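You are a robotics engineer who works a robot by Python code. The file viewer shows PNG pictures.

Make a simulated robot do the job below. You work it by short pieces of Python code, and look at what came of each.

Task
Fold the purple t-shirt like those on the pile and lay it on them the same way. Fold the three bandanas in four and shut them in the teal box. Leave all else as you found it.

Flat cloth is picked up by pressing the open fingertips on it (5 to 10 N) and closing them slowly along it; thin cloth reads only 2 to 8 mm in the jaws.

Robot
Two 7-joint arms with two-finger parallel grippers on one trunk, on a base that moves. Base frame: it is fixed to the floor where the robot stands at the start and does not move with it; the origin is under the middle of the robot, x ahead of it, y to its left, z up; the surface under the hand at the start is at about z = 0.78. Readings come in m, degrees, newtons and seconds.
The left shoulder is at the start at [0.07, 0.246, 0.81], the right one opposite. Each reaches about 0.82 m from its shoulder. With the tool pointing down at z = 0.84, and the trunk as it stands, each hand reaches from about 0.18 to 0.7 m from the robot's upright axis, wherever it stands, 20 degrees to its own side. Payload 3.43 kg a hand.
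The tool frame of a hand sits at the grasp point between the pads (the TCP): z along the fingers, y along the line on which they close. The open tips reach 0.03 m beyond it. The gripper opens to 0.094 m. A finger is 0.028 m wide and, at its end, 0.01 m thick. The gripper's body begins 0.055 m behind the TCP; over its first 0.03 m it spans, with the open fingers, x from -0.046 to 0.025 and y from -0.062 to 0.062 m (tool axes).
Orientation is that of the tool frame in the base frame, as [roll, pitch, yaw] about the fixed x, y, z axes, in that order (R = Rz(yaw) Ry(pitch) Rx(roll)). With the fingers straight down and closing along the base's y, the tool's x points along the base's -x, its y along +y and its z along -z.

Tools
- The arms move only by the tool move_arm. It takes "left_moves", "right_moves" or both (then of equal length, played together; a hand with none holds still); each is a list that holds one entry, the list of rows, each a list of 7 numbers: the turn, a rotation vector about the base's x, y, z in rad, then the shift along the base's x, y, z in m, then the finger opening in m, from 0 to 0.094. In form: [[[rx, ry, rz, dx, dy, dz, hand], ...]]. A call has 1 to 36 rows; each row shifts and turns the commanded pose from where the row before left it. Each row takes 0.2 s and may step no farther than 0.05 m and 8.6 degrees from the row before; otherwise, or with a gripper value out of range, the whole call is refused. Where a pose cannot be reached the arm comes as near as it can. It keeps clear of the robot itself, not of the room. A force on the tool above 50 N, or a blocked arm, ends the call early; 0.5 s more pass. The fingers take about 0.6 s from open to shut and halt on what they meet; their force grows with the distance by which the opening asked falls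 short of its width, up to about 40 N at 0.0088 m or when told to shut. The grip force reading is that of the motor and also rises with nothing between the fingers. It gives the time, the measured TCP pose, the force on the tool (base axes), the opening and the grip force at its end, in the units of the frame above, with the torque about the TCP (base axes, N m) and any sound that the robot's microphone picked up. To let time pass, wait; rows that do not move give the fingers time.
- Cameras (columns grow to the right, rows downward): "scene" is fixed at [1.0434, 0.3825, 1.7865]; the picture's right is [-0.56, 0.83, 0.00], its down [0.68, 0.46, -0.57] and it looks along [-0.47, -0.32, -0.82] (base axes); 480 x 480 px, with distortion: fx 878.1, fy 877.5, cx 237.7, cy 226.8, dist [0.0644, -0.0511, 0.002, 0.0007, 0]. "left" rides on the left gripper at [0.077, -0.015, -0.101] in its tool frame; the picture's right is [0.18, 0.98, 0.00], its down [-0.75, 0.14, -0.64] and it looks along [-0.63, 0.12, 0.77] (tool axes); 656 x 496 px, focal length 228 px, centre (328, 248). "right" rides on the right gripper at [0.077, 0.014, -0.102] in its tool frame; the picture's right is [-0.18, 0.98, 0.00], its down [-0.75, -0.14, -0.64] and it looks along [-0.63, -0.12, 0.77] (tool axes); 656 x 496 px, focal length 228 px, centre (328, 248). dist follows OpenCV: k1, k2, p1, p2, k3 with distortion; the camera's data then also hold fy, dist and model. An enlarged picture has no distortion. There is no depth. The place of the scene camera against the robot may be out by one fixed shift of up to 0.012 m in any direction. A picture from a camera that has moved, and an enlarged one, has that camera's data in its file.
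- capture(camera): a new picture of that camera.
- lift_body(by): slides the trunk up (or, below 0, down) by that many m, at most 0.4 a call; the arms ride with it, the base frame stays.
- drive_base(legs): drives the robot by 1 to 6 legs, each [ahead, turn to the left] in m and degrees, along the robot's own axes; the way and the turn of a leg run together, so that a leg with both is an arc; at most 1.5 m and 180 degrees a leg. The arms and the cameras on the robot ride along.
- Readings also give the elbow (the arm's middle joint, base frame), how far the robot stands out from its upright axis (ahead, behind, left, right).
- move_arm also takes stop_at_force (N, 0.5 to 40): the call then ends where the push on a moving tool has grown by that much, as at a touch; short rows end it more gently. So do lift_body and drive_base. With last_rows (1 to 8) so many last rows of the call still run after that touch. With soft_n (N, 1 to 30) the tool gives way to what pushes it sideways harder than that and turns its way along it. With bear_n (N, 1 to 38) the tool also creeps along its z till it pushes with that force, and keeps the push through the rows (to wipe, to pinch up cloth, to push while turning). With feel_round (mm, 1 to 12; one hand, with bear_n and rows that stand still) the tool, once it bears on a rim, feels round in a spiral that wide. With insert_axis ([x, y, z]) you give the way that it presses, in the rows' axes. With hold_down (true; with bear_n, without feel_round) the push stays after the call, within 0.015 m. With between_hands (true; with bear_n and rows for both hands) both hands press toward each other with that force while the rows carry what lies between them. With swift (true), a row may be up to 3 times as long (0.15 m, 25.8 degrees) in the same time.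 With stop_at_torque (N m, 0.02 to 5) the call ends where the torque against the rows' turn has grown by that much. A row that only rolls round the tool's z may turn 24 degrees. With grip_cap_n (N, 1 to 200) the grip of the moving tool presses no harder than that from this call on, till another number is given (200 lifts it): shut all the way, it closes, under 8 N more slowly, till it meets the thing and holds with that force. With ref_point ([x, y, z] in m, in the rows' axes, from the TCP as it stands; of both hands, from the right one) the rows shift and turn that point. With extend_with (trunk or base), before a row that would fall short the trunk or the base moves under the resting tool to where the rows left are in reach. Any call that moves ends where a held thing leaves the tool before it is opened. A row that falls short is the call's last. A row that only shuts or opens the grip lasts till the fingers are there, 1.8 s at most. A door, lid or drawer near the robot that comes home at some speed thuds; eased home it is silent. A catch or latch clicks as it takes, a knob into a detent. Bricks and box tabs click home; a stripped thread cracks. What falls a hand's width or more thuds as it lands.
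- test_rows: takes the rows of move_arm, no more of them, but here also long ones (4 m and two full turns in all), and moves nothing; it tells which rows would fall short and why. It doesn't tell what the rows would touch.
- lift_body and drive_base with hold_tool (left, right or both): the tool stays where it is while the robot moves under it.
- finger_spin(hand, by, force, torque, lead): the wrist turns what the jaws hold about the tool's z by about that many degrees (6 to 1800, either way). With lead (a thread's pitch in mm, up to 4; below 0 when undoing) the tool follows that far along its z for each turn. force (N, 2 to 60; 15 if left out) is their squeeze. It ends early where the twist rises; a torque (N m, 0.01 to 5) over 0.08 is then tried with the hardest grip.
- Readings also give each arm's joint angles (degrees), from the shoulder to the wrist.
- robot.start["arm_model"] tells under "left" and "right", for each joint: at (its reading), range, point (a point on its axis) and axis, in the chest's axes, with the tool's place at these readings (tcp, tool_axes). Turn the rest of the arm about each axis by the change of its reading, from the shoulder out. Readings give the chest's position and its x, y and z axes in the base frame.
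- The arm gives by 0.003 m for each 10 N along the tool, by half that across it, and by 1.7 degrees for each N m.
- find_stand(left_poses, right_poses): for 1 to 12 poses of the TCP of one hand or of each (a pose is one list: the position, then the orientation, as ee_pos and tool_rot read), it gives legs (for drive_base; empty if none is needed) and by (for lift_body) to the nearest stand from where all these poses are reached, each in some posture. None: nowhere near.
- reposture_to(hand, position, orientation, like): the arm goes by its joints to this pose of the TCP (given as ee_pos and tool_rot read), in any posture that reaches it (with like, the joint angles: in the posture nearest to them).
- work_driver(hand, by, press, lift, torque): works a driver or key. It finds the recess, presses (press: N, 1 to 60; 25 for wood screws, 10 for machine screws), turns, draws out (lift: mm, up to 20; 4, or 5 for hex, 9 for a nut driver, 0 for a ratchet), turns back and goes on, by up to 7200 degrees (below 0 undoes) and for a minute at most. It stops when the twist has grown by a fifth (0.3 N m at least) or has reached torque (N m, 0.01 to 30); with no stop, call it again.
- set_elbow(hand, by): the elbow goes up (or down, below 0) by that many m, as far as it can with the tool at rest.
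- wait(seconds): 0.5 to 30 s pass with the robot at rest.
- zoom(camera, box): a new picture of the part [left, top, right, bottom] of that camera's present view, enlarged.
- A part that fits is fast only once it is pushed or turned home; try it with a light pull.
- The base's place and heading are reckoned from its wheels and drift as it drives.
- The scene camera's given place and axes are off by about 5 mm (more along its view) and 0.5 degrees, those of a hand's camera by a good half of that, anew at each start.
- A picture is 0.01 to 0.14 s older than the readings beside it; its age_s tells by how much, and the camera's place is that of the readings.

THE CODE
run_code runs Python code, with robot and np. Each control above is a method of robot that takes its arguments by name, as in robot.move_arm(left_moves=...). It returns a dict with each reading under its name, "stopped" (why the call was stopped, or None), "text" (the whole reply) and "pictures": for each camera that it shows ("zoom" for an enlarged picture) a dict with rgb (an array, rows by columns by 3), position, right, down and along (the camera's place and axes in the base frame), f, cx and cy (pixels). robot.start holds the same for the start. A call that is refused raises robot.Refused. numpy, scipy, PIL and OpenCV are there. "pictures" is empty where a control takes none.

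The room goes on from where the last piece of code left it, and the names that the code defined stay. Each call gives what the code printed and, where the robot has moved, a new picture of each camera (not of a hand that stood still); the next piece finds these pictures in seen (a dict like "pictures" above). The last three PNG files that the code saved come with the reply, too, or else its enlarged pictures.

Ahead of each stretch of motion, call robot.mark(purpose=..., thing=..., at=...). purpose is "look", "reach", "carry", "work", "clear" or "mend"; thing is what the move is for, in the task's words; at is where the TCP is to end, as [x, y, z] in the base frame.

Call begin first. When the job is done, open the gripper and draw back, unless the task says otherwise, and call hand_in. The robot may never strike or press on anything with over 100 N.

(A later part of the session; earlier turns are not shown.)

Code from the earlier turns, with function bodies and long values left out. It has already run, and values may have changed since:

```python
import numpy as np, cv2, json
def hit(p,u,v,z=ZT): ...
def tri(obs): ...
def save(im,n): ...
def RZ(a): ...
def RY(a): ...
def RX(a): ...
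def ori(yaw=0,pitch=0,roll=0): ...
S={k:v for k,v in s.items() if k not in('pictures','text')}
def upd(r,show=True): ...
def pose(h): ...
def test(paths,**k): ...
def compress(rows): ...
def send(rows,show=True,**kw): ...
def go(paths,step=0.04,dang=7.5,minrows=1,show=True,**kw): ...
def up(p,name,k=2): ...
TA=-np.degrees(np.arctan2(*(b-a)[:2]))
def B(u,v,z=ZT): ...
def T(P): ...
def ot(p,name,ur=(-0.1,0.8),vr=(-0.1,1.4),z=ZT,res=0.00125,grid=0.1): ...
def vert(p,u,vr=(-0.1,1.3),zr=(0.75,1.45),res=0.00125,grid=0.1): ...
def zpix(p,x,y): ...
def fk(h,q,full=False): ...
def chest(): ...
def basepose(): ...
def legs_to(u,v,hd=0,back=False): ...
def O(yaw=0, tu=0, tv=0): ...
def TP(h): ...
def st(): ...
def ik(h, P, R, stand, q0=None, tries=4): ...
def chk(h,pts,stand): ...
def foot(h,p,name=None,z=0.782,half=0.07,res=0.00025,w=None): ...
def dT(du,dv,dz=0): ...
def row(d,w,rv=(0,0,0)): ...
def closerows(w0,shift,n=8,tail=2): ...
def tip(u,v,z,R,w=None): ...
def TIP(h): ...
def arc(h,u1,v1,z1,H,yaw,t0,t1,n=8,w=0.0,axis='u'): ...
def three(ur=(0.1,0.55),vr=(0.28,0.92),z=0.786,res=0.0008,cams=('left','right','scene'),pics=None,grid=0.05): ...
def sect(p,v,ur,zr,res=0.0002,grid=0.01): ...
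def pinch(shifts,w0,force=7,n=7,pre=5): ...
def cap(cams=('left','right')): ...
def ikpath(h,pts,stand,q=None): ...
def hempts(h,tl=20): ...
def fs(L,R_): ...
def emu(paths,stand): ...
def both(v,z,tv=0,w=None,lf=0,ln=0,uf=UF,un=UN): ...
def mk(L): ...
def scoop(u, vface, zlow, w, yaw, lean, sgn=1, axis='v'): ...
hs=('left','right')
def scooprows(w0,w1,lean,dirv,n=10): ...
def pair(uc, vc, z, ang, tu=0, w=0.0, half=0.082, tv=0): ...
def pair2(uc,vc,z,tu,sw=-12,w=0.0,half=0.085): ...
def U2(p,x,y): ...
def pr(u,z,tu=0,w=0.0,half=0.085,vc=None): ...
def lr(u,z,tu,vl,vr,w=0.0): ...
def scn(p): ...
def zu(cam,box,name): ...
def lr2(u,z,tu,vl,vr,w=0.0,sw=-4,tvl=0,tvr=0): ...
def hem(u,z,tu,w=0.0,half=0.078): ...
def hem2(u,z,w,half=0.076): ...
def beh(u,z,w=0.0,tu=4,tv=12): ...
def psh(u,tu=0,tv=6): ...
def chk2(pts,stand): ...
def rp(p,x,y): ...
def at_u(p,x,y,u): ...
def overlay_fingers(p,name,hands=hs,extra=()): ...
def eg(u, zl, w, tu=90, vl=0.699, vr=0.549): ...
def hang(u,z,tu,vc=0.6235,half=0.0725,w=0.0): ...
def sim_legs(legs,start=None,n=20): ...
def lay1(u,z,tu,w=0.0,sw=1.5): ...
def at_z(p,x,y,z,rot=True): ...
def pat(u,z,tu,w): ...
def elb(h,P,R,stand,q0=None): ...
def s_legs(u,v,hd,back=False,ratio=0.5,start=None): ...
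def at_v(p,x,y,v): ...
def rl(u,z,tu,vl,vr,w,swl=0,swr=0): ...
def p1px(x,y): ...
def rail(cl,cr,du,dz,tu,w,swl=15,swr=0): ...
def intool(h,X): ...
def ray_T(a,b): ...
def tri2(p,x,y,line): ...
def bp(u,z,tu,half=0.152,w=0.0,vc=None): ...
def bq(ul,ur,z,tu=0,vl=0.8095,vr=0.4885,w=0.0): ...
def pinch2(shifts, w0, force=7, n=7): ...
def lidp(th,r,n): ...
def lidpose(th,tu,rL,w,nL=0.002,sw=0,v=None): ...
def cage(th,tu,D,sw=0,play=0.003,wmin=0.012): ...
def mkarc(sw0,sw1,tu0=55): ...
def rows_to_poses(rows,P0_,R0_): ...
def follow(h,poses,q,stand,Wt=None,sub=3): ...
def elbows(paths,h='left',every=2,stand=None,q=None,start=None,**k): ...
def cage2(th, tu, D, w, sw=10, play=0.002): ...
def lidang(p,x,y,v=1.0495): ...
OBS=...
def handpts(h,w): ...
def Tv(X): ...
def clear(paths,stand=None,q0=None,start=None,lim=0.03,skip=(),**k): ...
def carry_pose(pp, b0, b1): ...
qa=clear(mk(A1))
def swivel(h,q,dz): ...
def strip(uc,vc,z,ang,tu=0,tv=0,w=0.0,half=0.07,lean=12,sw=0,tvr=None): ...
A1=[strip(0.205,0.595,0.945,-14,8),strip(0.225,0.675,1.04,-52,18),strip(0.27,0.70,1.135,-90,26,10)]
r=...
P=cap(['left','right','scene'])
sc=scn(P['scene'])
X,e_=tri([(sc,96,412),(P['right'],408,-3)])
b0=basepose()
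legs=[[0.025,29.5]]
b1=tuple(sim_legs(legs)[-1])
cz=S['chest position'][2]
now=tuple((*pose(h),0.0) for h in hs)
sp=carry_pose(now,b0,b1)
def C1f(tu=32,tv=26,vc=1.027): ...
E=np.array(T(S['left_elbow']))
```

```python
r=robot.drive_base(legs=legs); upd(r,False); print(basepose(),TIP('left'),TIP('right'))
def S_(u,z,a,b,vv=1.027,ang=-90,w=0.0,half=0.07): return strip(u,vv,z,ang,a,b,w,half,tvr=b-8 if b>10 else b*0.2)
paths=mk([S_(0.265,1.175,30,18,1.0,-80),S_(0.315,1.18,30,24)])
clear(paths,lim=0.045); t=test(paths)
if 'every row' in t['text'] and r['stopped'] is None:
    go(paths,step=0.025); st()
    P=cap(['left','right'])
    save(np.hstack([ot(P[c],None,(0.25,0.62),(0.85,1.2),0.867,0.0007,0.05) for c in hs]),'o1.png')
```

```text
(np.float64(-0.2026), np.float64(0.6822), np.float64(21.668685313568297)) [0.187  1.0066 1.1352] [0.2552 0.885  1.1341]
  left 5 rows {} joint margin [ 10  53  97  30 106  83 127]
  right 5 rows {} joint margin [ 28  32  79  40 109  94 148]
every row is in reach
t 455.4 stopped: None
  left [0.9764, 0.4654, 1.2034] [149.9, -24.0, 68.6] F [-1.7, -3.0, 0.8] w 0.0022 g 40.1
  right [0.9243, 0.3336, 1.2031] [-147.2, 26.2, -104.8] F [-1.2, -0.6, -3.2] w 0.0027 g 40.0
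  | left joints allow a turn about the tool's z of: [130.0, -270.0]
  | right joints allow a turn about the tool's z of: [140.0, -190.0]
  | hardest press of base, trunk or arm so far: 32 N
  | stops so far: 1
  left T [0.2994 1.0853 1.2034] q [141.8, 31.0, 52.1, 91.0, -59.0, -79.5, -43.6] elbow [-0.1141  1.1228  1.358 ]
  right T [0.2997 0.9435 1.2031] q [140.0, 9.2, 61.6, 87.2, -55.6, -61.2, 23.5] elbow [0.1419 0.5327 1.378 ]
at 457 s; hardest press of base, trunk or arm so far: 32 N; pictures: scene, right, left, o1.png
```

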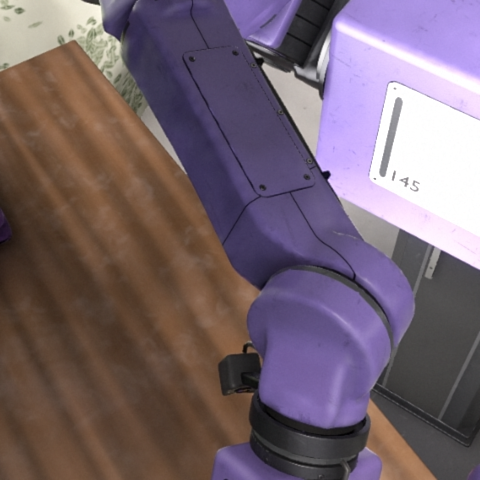

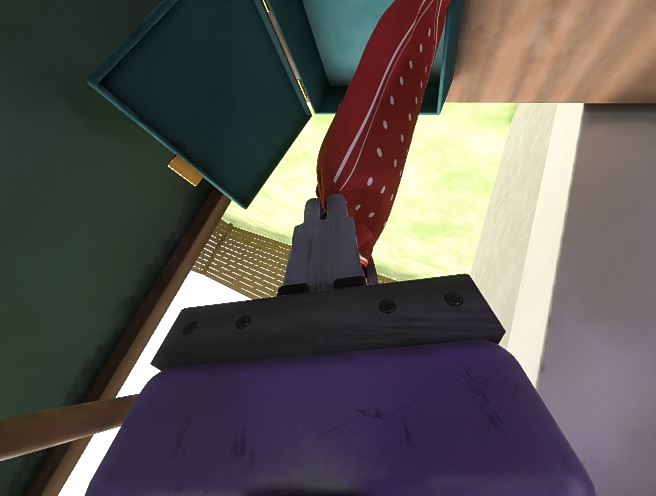

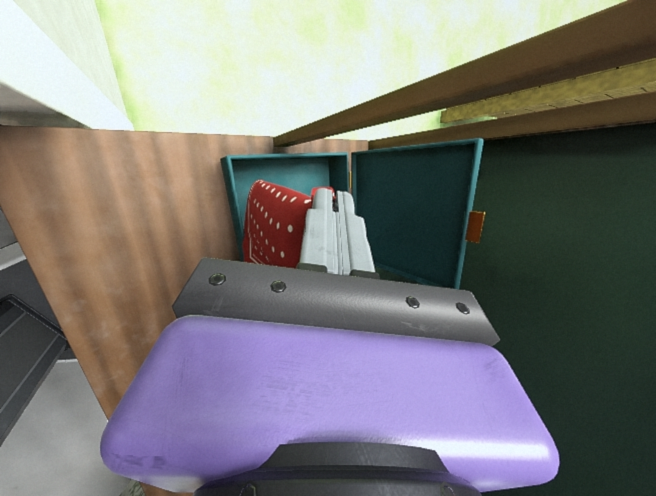

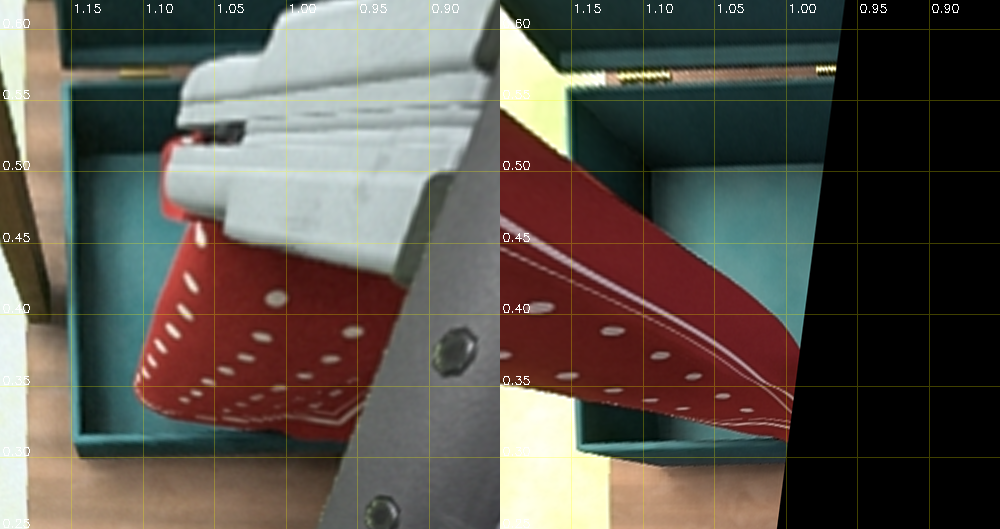

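```python
import inspect
st()
print(OBS.keys())
```

```text
  left T [0.2994 1.0853 1.2034] q [141.8, 31.0, 52.1, 91.0, -59.0, -79.5, -43.6] elbow [-0.1141  1.1228  1.358 ]
  right T [0.2997 0.9435 1.2031] q [140.0, 9.2, 61.6, 87.2, -55.6, -61.2, 23.5] elbow [0.1419 0.5327 1.378 ]
dict_keys(['pillar', 'wall', 'postL', 'postR', 'rail', 'blue', 'orange', 'boxF', 'boxR', 'boxL', 'boxB', 'lid', 'pile', 'back'])
at 457 s; hardest press of base, trunk or arm so far: 32 N; pictures: none, as the robot has not moved
```

```python
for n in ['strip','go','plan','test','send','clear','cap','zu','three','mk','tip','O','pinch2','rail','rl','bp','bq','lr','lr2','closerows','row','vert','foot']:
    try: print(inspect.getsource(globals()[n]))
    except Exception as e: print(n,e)
print(OBS)
P=cap(('left','right','scene'))
print(type(P))
```

```text
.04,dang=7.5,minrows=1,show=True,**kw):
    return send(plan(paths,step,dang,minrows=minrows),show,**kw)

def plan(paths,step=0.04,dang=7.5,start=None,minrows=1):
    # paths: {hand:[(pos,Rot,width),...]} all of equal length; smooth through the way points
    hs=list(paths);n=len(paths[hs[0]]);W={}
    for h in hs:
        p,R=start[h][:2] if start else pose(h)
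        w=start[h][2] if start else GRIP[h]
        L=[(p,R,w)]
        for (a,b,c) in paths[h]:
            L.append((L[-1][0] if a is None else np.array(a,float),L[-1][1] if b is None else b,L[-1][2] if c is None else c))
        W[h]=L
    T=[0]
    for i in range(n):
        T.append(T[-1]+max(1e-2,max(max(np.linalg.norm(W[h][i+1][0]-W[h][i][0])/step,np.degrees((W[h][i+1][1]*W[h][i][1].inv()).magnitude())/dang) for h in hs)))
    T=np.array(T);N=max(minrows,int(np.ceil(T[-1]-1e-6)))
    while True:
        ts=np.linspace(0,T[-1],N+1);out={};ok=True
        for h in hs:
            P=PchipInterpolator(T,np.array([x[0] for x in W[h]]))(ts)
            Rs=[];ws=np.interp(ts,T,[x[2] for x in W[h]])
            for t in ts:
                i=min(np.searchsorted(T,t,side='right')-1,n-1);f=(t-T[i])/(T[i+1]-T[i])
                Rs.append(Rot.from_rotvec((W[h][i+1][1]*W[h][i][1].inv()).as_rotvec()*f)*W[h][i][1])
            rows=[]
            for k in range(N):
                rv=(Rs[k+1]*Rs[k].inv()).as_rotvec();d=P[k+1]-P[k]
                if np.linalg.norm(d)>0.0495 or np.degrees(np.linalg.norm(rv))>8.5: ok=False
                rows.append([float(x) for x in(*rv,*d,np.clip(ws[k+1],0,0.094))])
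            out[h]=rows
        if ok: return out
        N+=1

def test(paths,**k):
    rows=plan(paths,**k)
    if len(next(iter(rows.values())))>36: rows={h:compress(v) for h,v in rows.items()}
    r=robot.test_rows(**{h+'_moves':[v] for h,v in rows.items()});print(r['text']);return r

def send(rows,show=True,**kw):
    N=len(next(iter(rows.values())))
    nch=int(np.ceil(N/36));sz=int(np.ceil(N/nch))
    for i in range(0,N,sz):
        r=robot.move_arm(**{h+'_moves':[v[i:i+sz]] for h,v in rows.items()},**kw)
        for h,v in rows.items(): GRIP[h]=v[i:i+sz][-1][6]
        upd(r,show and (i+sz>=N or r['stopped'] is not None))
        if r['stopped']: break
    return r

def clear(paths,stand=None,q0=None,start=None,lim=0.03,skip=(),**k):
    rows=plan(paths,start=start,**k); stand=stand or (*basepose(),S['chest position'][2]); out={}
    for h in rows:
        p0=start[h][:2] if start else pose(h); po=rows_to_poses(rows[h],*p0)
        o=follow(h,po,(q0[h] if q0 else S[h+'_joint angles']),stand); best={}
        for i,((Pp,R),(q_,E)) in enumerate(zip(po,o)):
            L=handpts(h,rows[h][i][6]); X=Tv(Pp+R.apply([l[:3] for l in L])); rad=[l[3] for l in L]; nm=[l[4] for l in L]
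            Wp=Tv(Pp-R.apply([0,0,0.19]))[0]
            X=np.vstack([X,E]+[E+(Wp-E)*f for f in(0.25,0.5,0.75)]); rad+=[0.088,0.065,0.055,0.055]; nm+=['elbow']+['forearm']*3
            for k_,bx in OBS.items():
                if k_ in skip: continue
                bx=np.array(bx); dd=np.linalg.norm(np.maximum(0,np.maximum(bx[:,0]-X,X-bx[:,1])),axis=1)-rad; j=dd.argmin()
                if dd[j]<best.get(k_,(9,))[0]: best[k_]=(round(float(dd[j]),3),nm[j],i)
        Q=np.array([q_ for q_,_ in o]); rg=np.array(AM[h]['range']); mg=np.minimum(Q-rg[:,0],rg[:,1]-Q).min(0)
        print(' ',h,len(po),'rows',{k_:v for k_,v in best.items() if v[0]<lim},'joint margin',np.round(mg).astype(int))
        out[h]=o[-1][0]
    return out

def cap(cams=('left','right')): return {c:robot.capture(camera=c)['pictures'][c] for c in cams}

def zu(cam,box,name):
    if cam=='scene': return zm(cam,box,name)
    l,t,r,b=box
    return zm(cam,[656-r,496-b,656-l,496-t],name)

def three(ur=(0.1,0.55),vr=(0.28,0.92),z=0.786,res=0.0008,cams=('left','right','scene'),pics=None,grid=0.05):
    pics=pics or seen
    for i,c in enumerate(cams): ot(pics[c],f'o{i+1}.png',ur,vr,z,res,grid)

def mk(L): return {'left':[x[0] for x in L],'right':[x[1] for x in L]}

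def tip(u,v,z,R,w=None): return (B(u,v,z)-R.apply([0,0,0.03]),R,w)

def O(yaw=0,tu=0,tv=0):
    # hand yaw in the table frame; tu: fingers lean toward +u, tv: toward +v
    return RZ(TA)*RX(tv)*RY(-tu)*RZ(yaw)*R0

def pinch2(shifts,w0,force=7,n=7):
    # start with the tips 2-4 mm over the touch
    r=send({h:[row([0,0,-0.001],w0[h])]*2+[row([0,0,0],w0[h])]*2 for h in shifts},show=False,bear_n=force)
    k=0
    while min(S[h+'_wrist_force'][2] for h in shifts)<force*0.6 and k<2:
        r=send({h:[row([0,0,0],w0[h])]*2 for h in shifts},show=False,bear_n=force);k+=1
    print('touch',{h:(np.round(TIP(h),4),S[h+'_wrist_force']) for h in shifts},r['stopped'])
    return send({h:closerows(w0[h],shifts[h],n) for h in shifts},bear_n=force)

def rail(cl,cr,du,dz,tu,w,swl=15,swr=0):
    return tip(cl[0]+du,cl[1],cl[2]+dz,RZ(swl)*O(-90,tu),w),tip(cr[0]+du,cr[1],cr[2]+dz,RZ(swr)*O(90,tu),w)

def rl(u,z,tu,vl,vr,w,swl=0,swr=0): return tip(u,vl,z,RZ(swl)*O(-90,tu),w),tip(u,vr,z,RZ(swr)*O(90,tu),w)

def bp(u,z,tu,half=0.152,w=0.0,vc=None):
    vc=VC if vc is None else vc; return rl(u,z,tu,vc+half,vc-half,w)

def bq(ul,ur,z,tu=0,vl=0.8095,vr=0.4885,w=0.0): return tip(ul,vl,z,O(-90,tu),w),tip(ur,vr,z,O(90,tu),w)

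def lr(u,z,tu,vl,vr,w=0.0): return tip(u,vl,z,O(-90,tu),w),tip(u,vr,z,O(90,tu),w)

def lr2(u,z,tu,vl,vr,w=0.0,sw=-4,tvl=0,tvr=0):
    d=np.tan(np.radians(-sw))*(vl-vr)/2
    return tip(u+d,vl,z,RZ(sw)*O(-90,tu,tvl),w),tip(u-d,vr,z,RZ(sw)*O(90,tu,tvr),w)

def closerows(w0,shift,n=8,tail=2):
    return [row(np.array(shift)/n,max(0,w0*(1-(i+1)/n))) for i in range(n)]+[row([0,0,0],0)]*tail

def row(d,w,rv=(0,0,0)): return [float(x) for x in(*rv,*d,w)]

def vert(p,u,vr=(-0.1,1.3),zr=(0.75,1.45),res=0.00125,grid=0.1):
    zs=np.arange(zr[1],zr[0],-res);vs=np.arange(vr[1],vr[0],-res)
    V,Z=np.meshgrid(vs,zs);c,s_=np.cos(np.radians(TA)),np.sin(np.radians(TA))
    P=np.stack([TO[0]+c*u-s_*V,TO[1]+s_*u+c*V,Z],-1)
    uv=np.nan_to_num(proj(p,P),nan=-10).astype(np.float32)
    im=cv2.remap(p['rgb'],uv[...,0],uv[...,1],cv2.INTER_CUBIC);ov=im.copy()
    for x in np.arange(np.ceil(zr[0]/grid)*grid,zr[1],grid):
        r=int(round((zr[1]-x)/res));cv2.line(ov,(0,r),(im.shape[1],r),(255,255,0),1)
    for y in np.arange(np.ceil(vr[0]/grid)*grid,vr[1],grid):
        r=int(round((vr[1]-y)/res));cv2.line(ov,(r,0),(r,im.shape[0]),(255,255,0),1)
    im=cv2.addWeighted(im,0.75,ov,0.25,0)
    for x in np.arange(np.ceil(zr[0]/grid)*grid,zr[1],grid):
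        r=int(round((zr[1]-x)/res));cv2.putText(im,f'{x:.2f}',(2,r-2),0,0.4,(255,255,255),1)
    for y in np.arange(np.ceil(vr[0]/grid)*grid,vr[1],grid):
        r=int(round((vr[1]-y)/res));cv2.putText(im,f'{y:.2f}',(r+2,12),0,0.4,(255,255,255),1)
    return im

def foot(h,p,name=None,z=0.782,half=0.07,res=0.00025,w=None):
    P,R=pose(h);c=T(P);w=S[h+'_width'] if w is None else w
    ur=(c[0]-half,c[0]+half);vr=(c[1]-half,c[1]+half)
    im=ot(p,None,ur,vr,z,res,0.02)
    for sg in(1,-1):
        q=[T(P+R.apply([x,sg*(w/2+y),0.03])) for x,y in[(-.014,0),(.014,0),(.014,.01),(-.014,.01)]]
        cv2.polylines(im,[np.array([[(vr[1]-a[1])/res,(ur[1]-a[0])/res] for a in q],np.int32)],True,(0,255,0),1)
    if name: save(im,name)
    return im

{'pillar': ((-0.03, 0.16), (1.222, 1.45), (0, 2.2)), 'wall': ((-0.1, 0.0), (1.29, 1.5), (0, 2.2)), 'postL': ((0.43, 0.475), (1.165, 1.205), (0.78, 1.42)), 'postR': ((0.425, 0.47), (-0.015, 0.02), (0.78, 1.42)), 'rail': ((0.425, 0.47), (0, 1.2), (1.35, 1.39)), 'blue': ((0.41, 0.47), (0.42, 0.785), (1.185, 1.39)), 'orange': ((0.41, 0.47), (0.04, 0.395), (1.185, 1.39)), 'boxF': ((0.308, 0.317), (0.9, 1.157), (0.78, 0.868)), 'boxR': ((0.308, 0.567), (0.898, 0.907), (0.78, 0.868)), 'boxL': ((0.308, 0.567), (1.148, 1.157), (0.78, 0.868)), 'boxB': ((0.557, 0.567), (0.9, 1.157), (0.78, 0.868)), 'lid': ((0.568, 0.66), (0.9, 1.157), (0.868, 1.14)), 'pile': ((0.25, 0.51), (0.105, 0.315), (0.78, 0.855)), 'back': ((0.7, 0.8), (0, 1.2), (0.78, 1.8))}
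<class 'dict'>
at 458 s; hardest press of base, trunk or arm so far: 32 N; pictures: none, as the robot has not moved
```

```python
from PIL import Image
Image.fromarray(P['left']['rgb'][::-1,::-1]).resize((984,744)).save('a.png')
Image.fromarray(P['right']['rgb'][::-1,::-1]).resize((984,744)).save('b.png')
Image.fromarray(P['scene']['rgb']).resize((960,960)).save('c.png')
```

```text
at 458 s; hardest press of base, trunk or arm so far: 32 N; pictures: a.png, b.png, c.png
```

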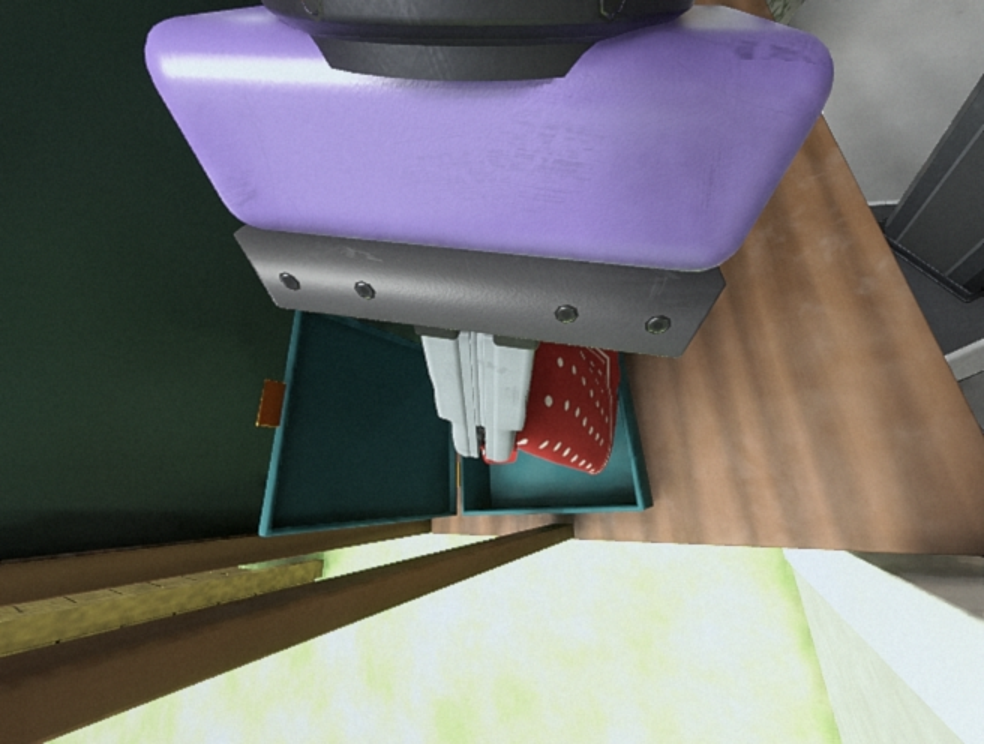

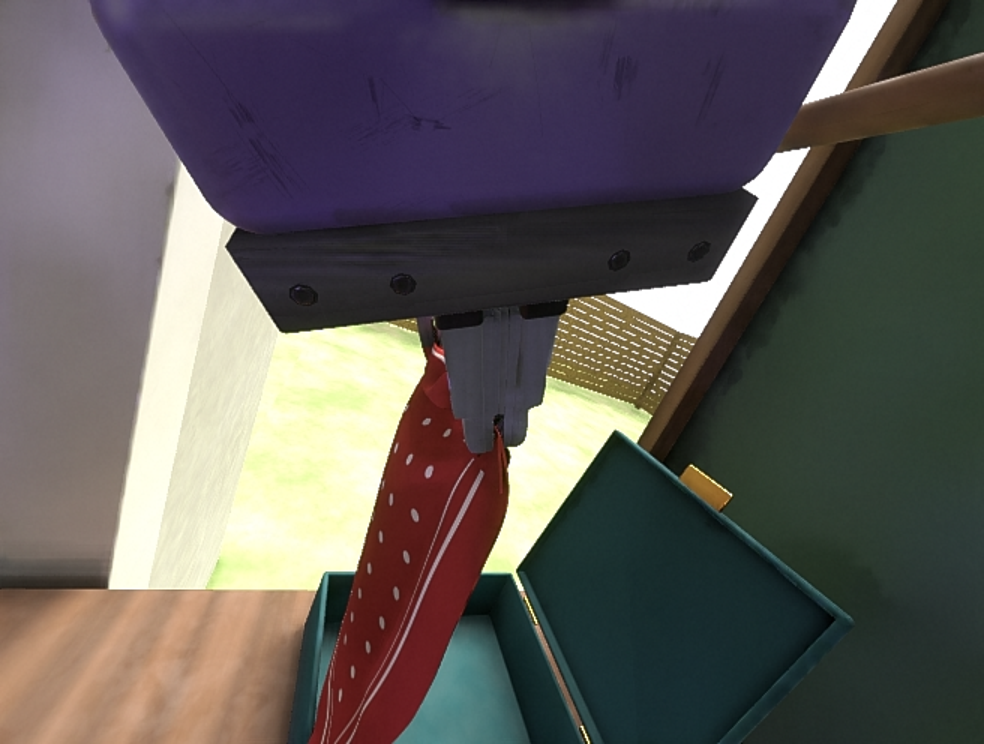

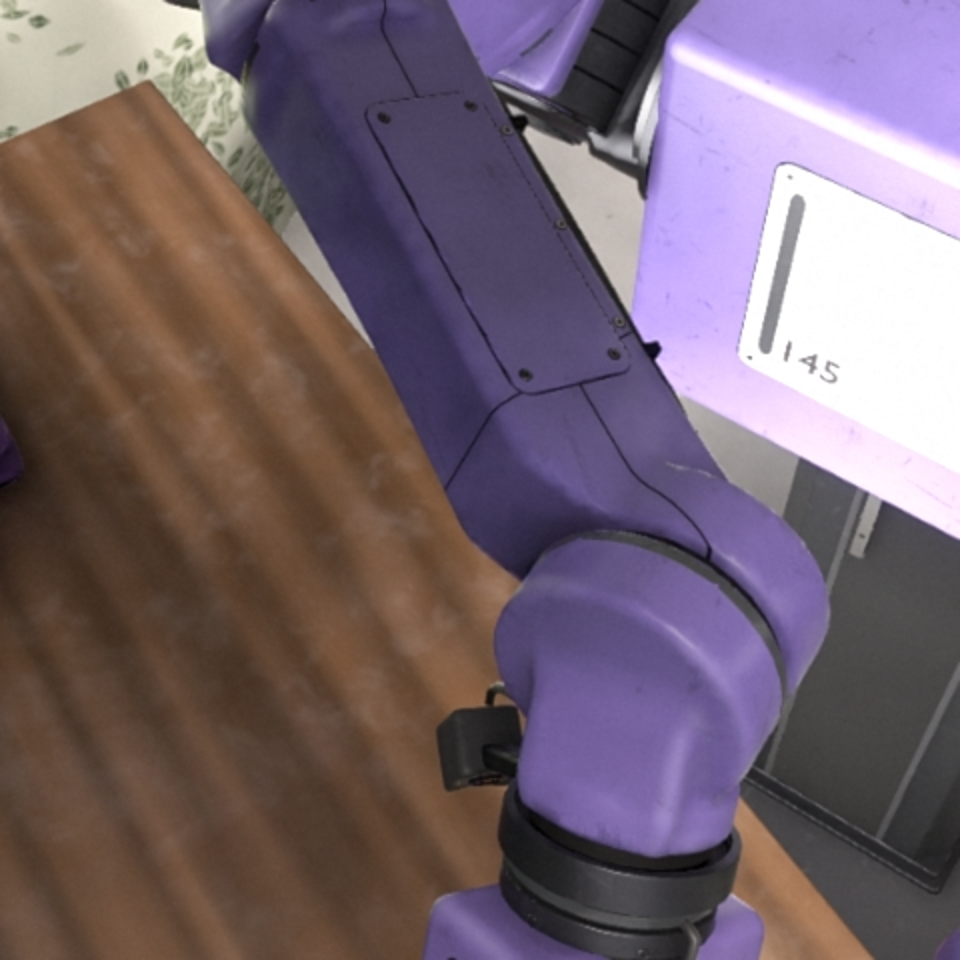

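```python
L1=[S_(0.34,1.15,31,25),S_(0.345,1.105,32,26)]
L2=[S_(0.41,1.075,36,26),S_(0.47,1.03,41,26),S_(0.50,0.96,43,26),S_(0.46,0.89,32,18),S_(0.41,0.83,18,10),S_(0.393,0.80,10,6)]
clear(mk(L1+L2),lim=0.045)
test(mk(L1+L2))
```

```text
left 13 rows {'pillar': (0.023, 'elbow', 2), 'postL': (0.021, 'cam', 7), 'boxF': (0.013, 'body', 12), 'boxL': (0.037, 'finger', 12)} joint margin [ 33  29  85  29  76  89 104]
  right 13 rows {'blue': (0.037, 'wrist', 5), 'boxF': (0.013, 'body', 12), 'boxR': (0.007, 'body', 12)} joint margin [ 33  17  88  38  68 104 140]
every row is in reach
at 458 s; hardest press of base, trunk or arm so far: 32 N; pictures: scene
```

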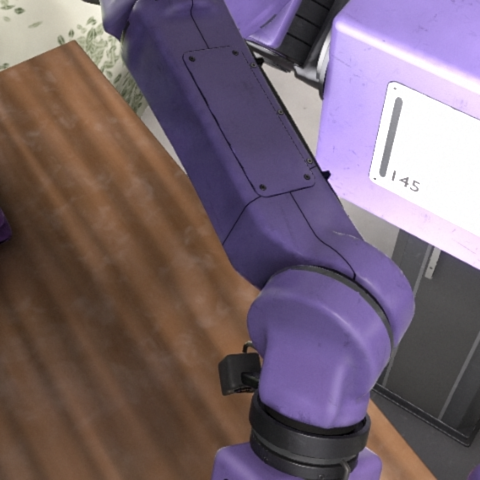

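```python
robot.mark(purpose='carry',thing='red bandana',at=[float(x) for x in L1[-1][0][0]])
r=go(mk(L1),step=0.025,dang=5)
st()
def show2(n1='a.png',n2='b.png',pics=None,sc=1.5):
    pics=pics or cap()
    Image.fromarray(pics['left']['rgb'][::-1,::-1]).resize((int(656*sc),int(496*sc)),Image.BICUBIC).save(n1)
    Image.fromarray(pics['right']['rgb'][::-1,::-1]).resize((int(656*sc),int(496*sc)),Image.BICUBIC).save(n2)
    return pics
P=show2()
```

```text
t 459.0 stopped: None
  left [1.0046, 0.4551, 1.1281] [148.1, -25.6, 68.3] F [-2.0, -3.5, 0.7] w 0.0022 g 39.7
  right [0.9523, 0.3223, 1.1264] [-145.7, 28.0, -104.4] F [-0.6, -0.9, -2.6] w 0.0027 g 39.8
  | left joints allow a turn about the tool's z of: [130.0, -260.0]
  | right joints allow a turn about the tool's z of: [150.0, -190.0]
  | hardest press of base, trunk or arm so far: 32 N
  | stops so far: 1
  left T [0.3294 1.0861 1.1281] q [134.9, 27.8, 48.0, 91.8, -71.3, -68.2, -40.2] elbow [-0.0838  1.1198  1.338 ]
  right T [0.3299 0.9434 1.1264] q [135.1, 8.5, 54.3, 90.8, -69.8, -48.2, 28.3] elbow [0.1598 0.5419 1.357 ]
at 460 s; hardest press of base, trunk or arm so far: 32 N; pictures: scene, right, left, a.png, b.png
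```

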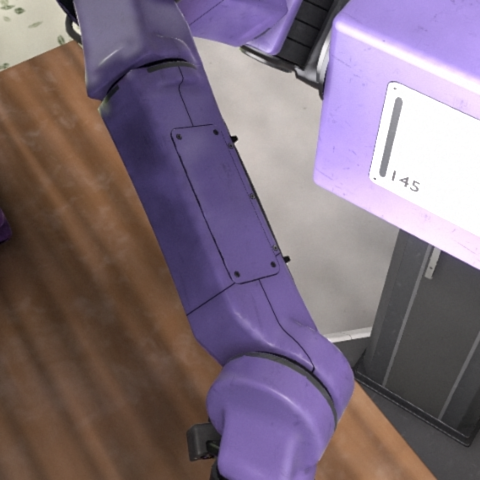

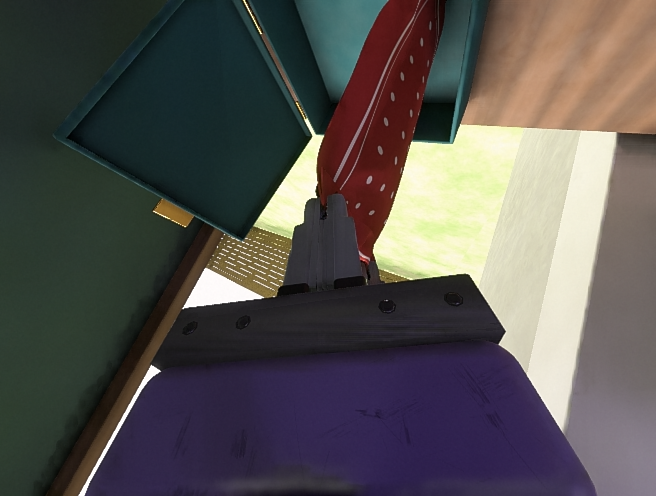

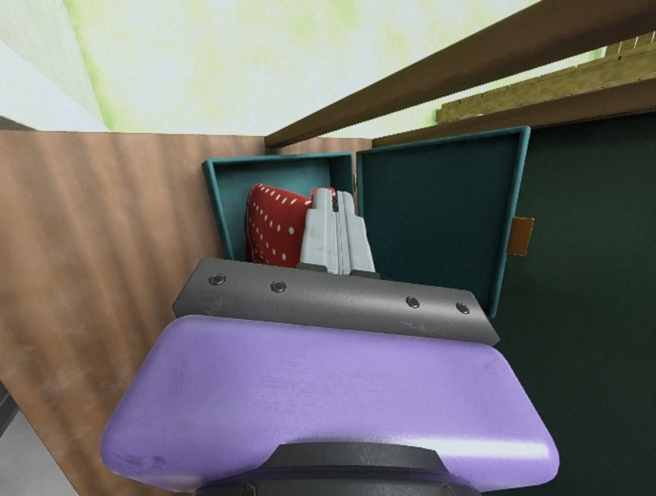

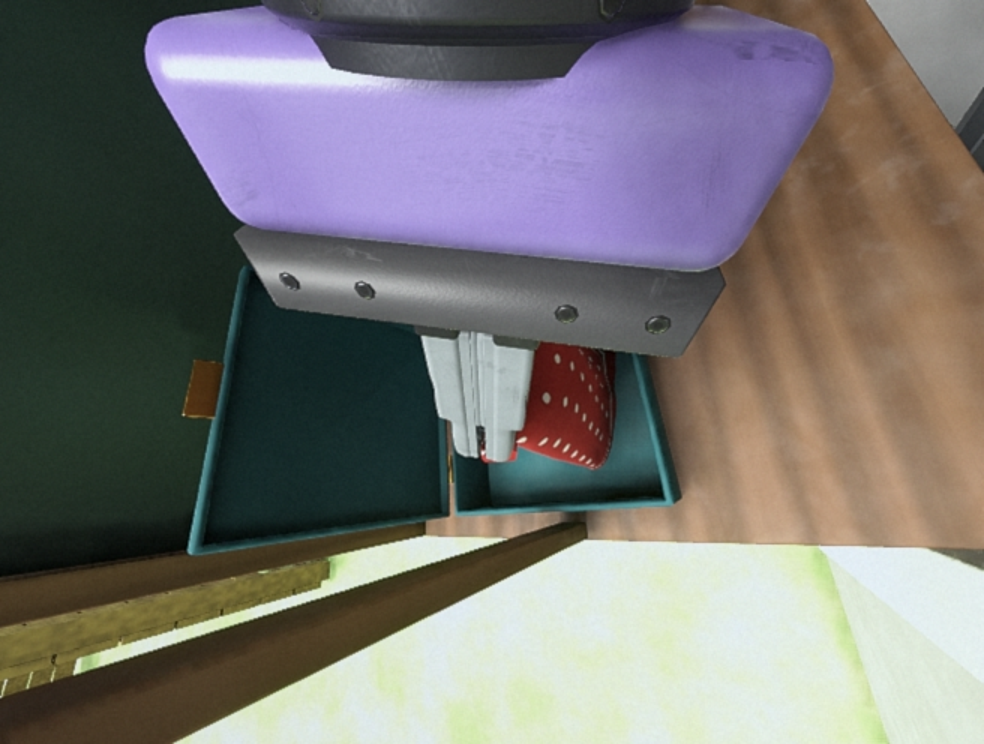

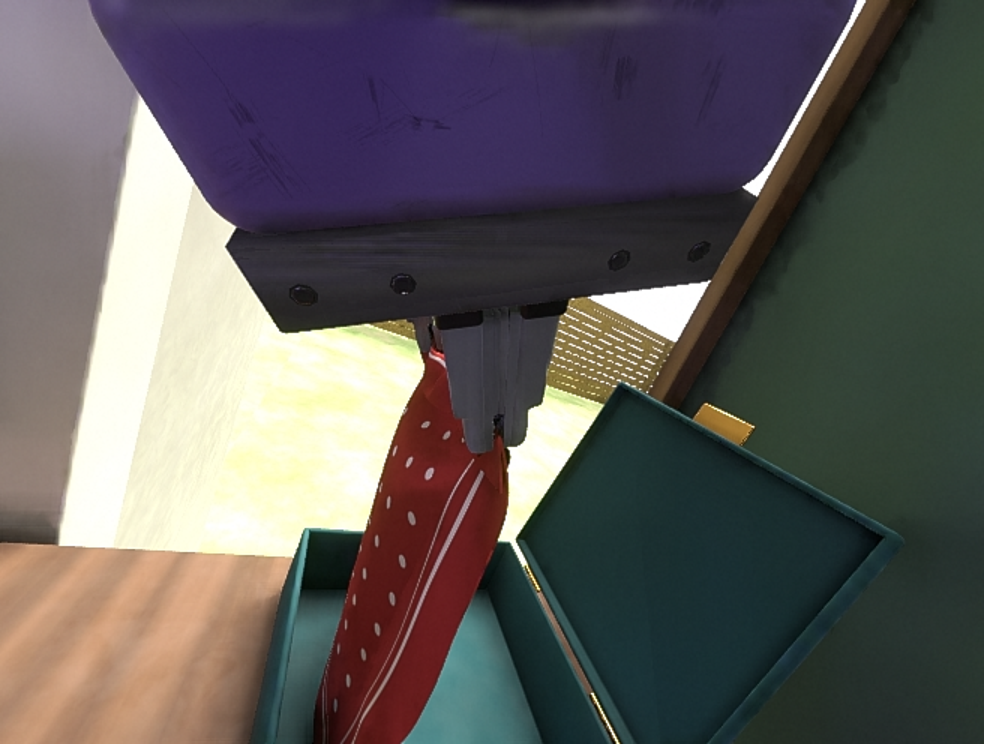

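```python
for z in (0.79,0.81,0.83):
    print(z,at_z(P['left'],595/1.5,467/1.5,z),at_z(P['left'],614/1.5,400/1.5,z),at_z(P['right'],317/1.5,715/1.5,z))
print('rim',at_z(P['left'],677/1.5,500/1.5,0.867),at_z(P['right'],303/1.5,530/1.5,0.867),at_z(P['right'],255/1.5,735/1.5,0.867))
z1=zu('left',(330,210,460,340),'a.png'); z2=zu('right',(170,330,340,496),'b.png')
```

```text
0.79 [0.3991 1.1094 0.79  ] [0.3623 1.0301 0.79  ] [0.3524 1.028  0.79  ]
0.81 [0.393 1.11  0.81 ] [0.3579 1.0343 0.81  ] [0.3481 1.0173 0.81  ]
0.83 [0.387  1.1105 0.83  ] [0.3535 1.0385 0.83  ] [0.3439 1.0066 0.83  ]
rim [0.3065 1.1454 0.867 ] [0.3037 1.1412 0.867 ] [0.3025 0.9809 0.867 ]
at 460 s; hardest press of base, trunk or arm so far: 32 N; pictures: a.png, b.png
```

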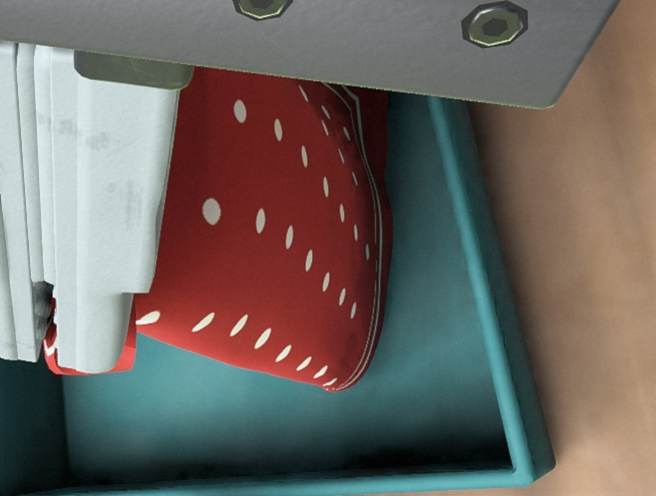

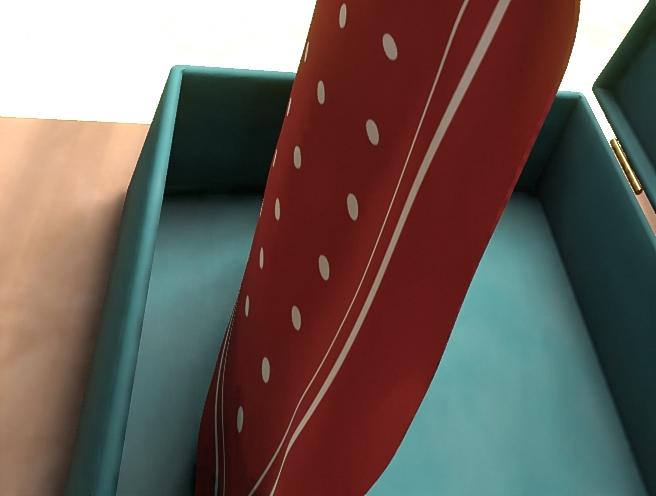

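```python
La=[S_(0.322,1.092,32,26),S_(0.37,1.068,34,26),S_(0.42,1.045,37,26),S_(0.465,1.005,41,26)]
clear(mk(La),lim=0.04)
robot.mark(purpose='work',thing='red bandana',at=[float(x) for x in La[-1][0][0]])
r=go(mk(La),step=0.018,dang=5)
P=show2()
```

```text
left 5 rows {'pillar': (0.022, 'elbow', 1)} joint margin [ 33  37  99  45  75  98 129]
  right 5 rows {} joint margin [ 33  24  95  48  71 118 135]
t 463.3 stopped: None
  left [1.1122, 0.4134, 1.0251] [138.8, -26.4, 68.3] F [-2.4, -3.3, 1.5] w 0.0022 g 40.1
  right [1.0601, 0.2804, 1.024] [-135.4, 27.0, -103.0] F [-1.4, -0.7, -2.4] w 0.0027 g 40.0
  | left joints allow a turn about the tool's z of: [120.0, -260.0]
  | right joints allow a turn about the tool's z of: [140.0, -200.0]
  | hardest press of base, trunk or arm so far: 32 N
  | stops so far: 1
at 464 s; hardest press of base, trunk or arm so far: 32 N; pictures: scene, right, left, a.png, b.png
```

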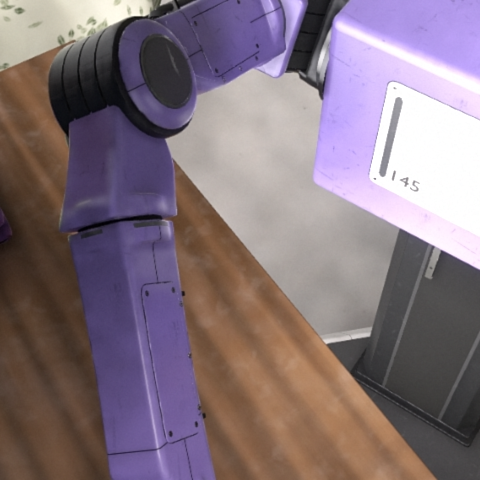

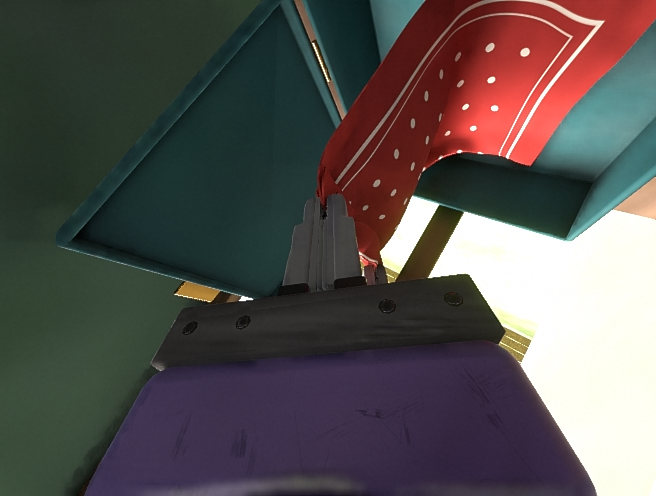

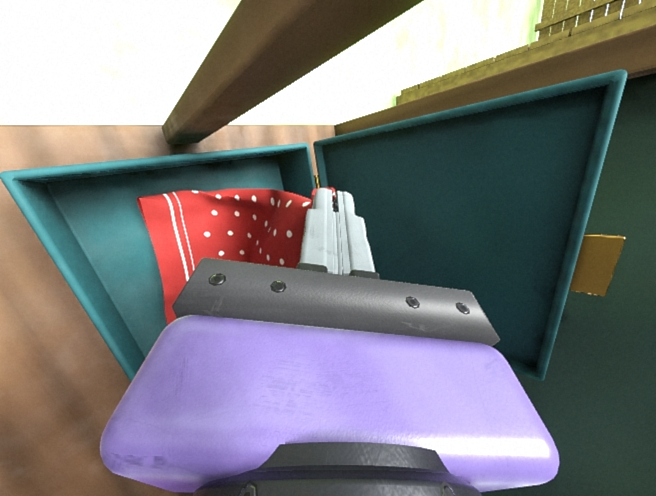

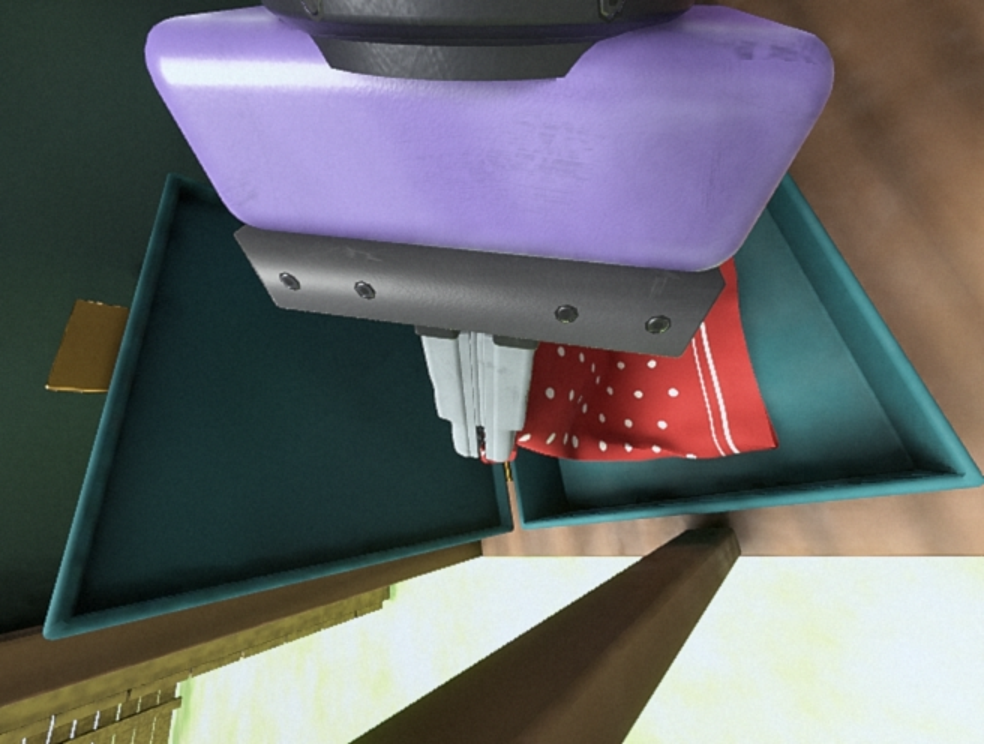

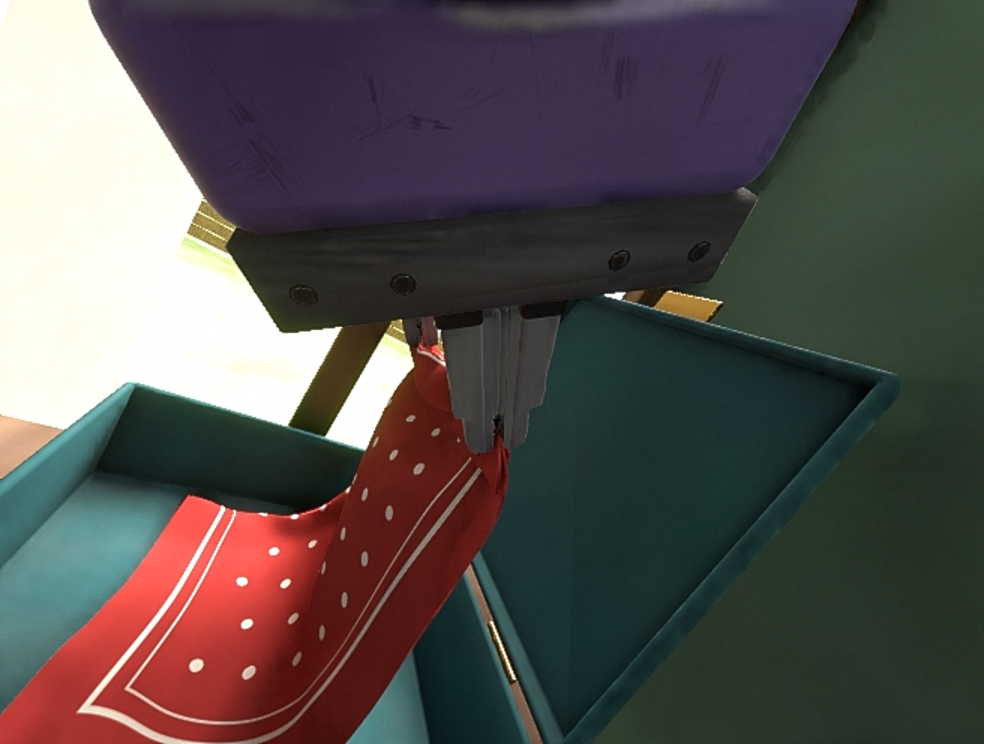

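```python
X,e=tri([rp(P['left'],777/1.5,446/1.5),rp(P['right'],189/1.5,495/1.5)]); print('left corner',T(X),e)
for z in (0.789,0.795):
    print(z,at_z(P['left'],777/1.5,446/1.5,z),at_z(P['left'],735/1.5,265/1.5,z),at_z(P['right'],189/1.5,495/1.5,z),at_z(P['right'],0,712/1.5,z))
X,e=tri([rp(P['left'],982/1.5,482/1.5),rp(P['right'],131/1.5,383/1.5)]); print('rim corner',T(X),e)
three((0.28,0.6),(0.86,1.19),0.789,0.0005,('left','right'),P)
```

```text
left corner [0.3763 1.1185 0.8025] [0.0032786966818033328, 0.003278696681803036]
0.789 [0.3801 1.1183 0.789 ] [0.3596 0.9702 0.789 ] [0.3727 1.1339 0.789 ] [0.3523 0.9879 0.789 ]
0.795 [0.3798 1.1185 0.795 ] [0.3597 0.973  0.795 ] [0.3728 1.1269 0.795 ] [0.3529 0.9843 0.795 ]
rim corner [0.3108 1.147  0.8625] [0.00387144647090991, 0.0038714464709100034]
at 464 s; hardest press of base, trunk or arm so far: 32 N; pictures: o1.png, o2.png
```

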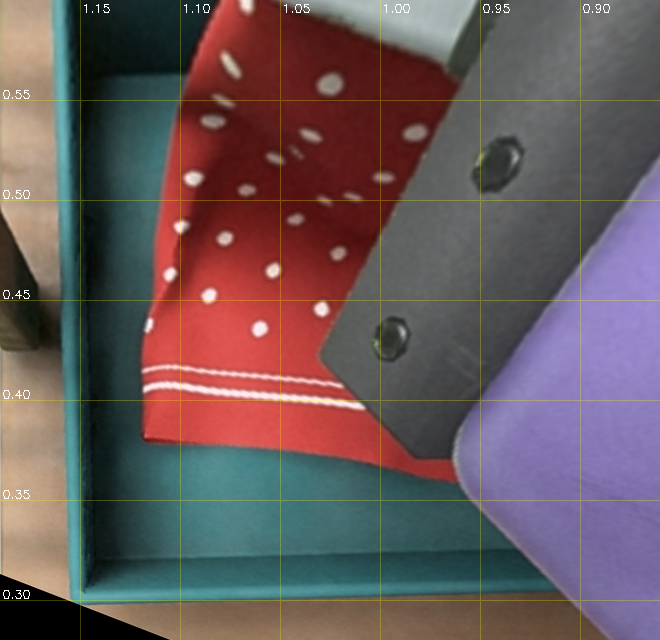

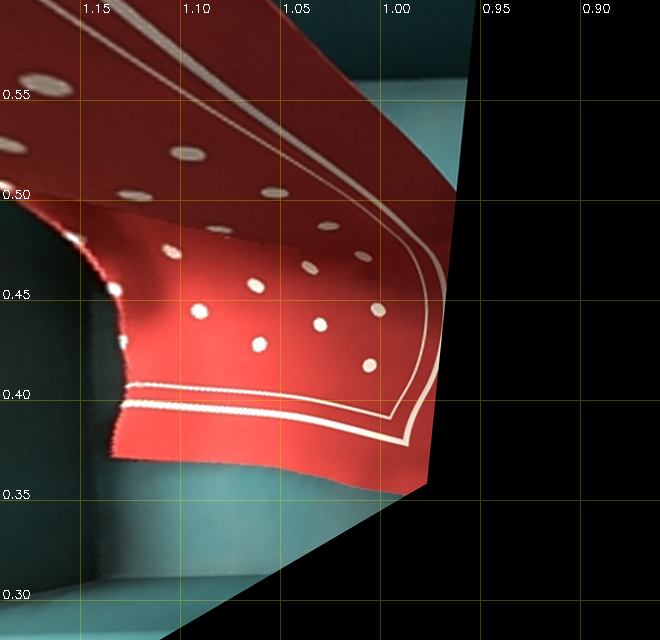

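```python
Lb=[S_(0.495,0.96,43,26),S_(0.49,0.915,37,22,ang=-92),S_(0.46,0.87,28,16,ang=-94),S_(0.432,0.83,18,10,ang=-95)]
clear(mk(Lb+[S_(0.413,0.80,10,6,ang=-96)]),lim=0.04)
r=test(mk(Lb))
```

```text
left 7 rows {'postL': (0.014, 'cam', 6), 'boxF': (0.035, 'body', 6), 'boxL': (0.034, 'body', 6)} joint margin [64 17 80  5 74 93 89]
  right 7 rows {'boxF': (0.021, 'body', 6), 'boxR': (0.011, 'body', 6)} joint margin [ 57  15  89  33  66 104 137]
every row is in reach
at 464 s; hardest press of base, trunk or arm so far: 32 N; pictures: scene
```

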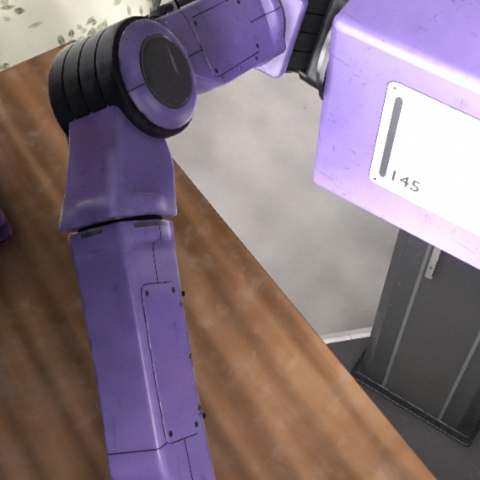

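```python
def S2(u,z,tu,tvl,tvr,ang=-90,vv=1.027,w=0.0,half=0.07): return strip(u,vv,z,ang,tu,tvl,w,half,tvr=tvr)
Lb=[S2(0.495,0.96,43,26,18),S2(0.49,0.915,37,23,14,-92),S2(0.46,0.87,28,18,8,-94),S2(0.432,0.83,18,14,2,-95)]
clear(mk(Lb+[S2(0.413,0.80,10,11,0,-96)]),lim=0.04)
r=go(mk(Lb),step=0.02,dang=5)
P=show2()
three((0.28,0.6),(0.86,1.19),0.789,0.0005,('left','right'),P)
save(np.ascontiguousarray(P['right']['rgb'][::-1,::-1]),'o3.png')
```

```text
left 7 rows {'postL': (0.016, 'cam', 6), 'boxF': (0.034, 'body', 6), 'boxL': (0.037, 'finger', 4)} joint margin [64 17 84  8 74 94 93]
  right 7 rows {'boxF': (0.021, 'body', 6), 'boxR': (0.013, 'body', 6)} joint margin [ 57  14  89  30  66 102 137]
t 466.3 stopped: None
  left [1.0989, 0.4222, 0.8582] [163.2, -15.3, 63.3] F [-1.7, -2.4, 1.1] w 0.0022 g 39.9
  right [1.036, 0.2964, 0.8573] [-161.6, 15.1, -112.5] F [0.7, -0.1, -1.0] w 0.0027 g 39.8
  | left joints allow a turn about the tool's z of: [100.0, -250.0]
  | right joints allow a turn about the tool's z of: [160.0, -170.0]
  | hardest press of base, trunk or arm so far: 32 N
  | stops so far: 1
at 466 s; hardest press of base, trunk or arm so far: 32 N; pictures: scene, right, left, o1.png, o2.png, o3.png
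```

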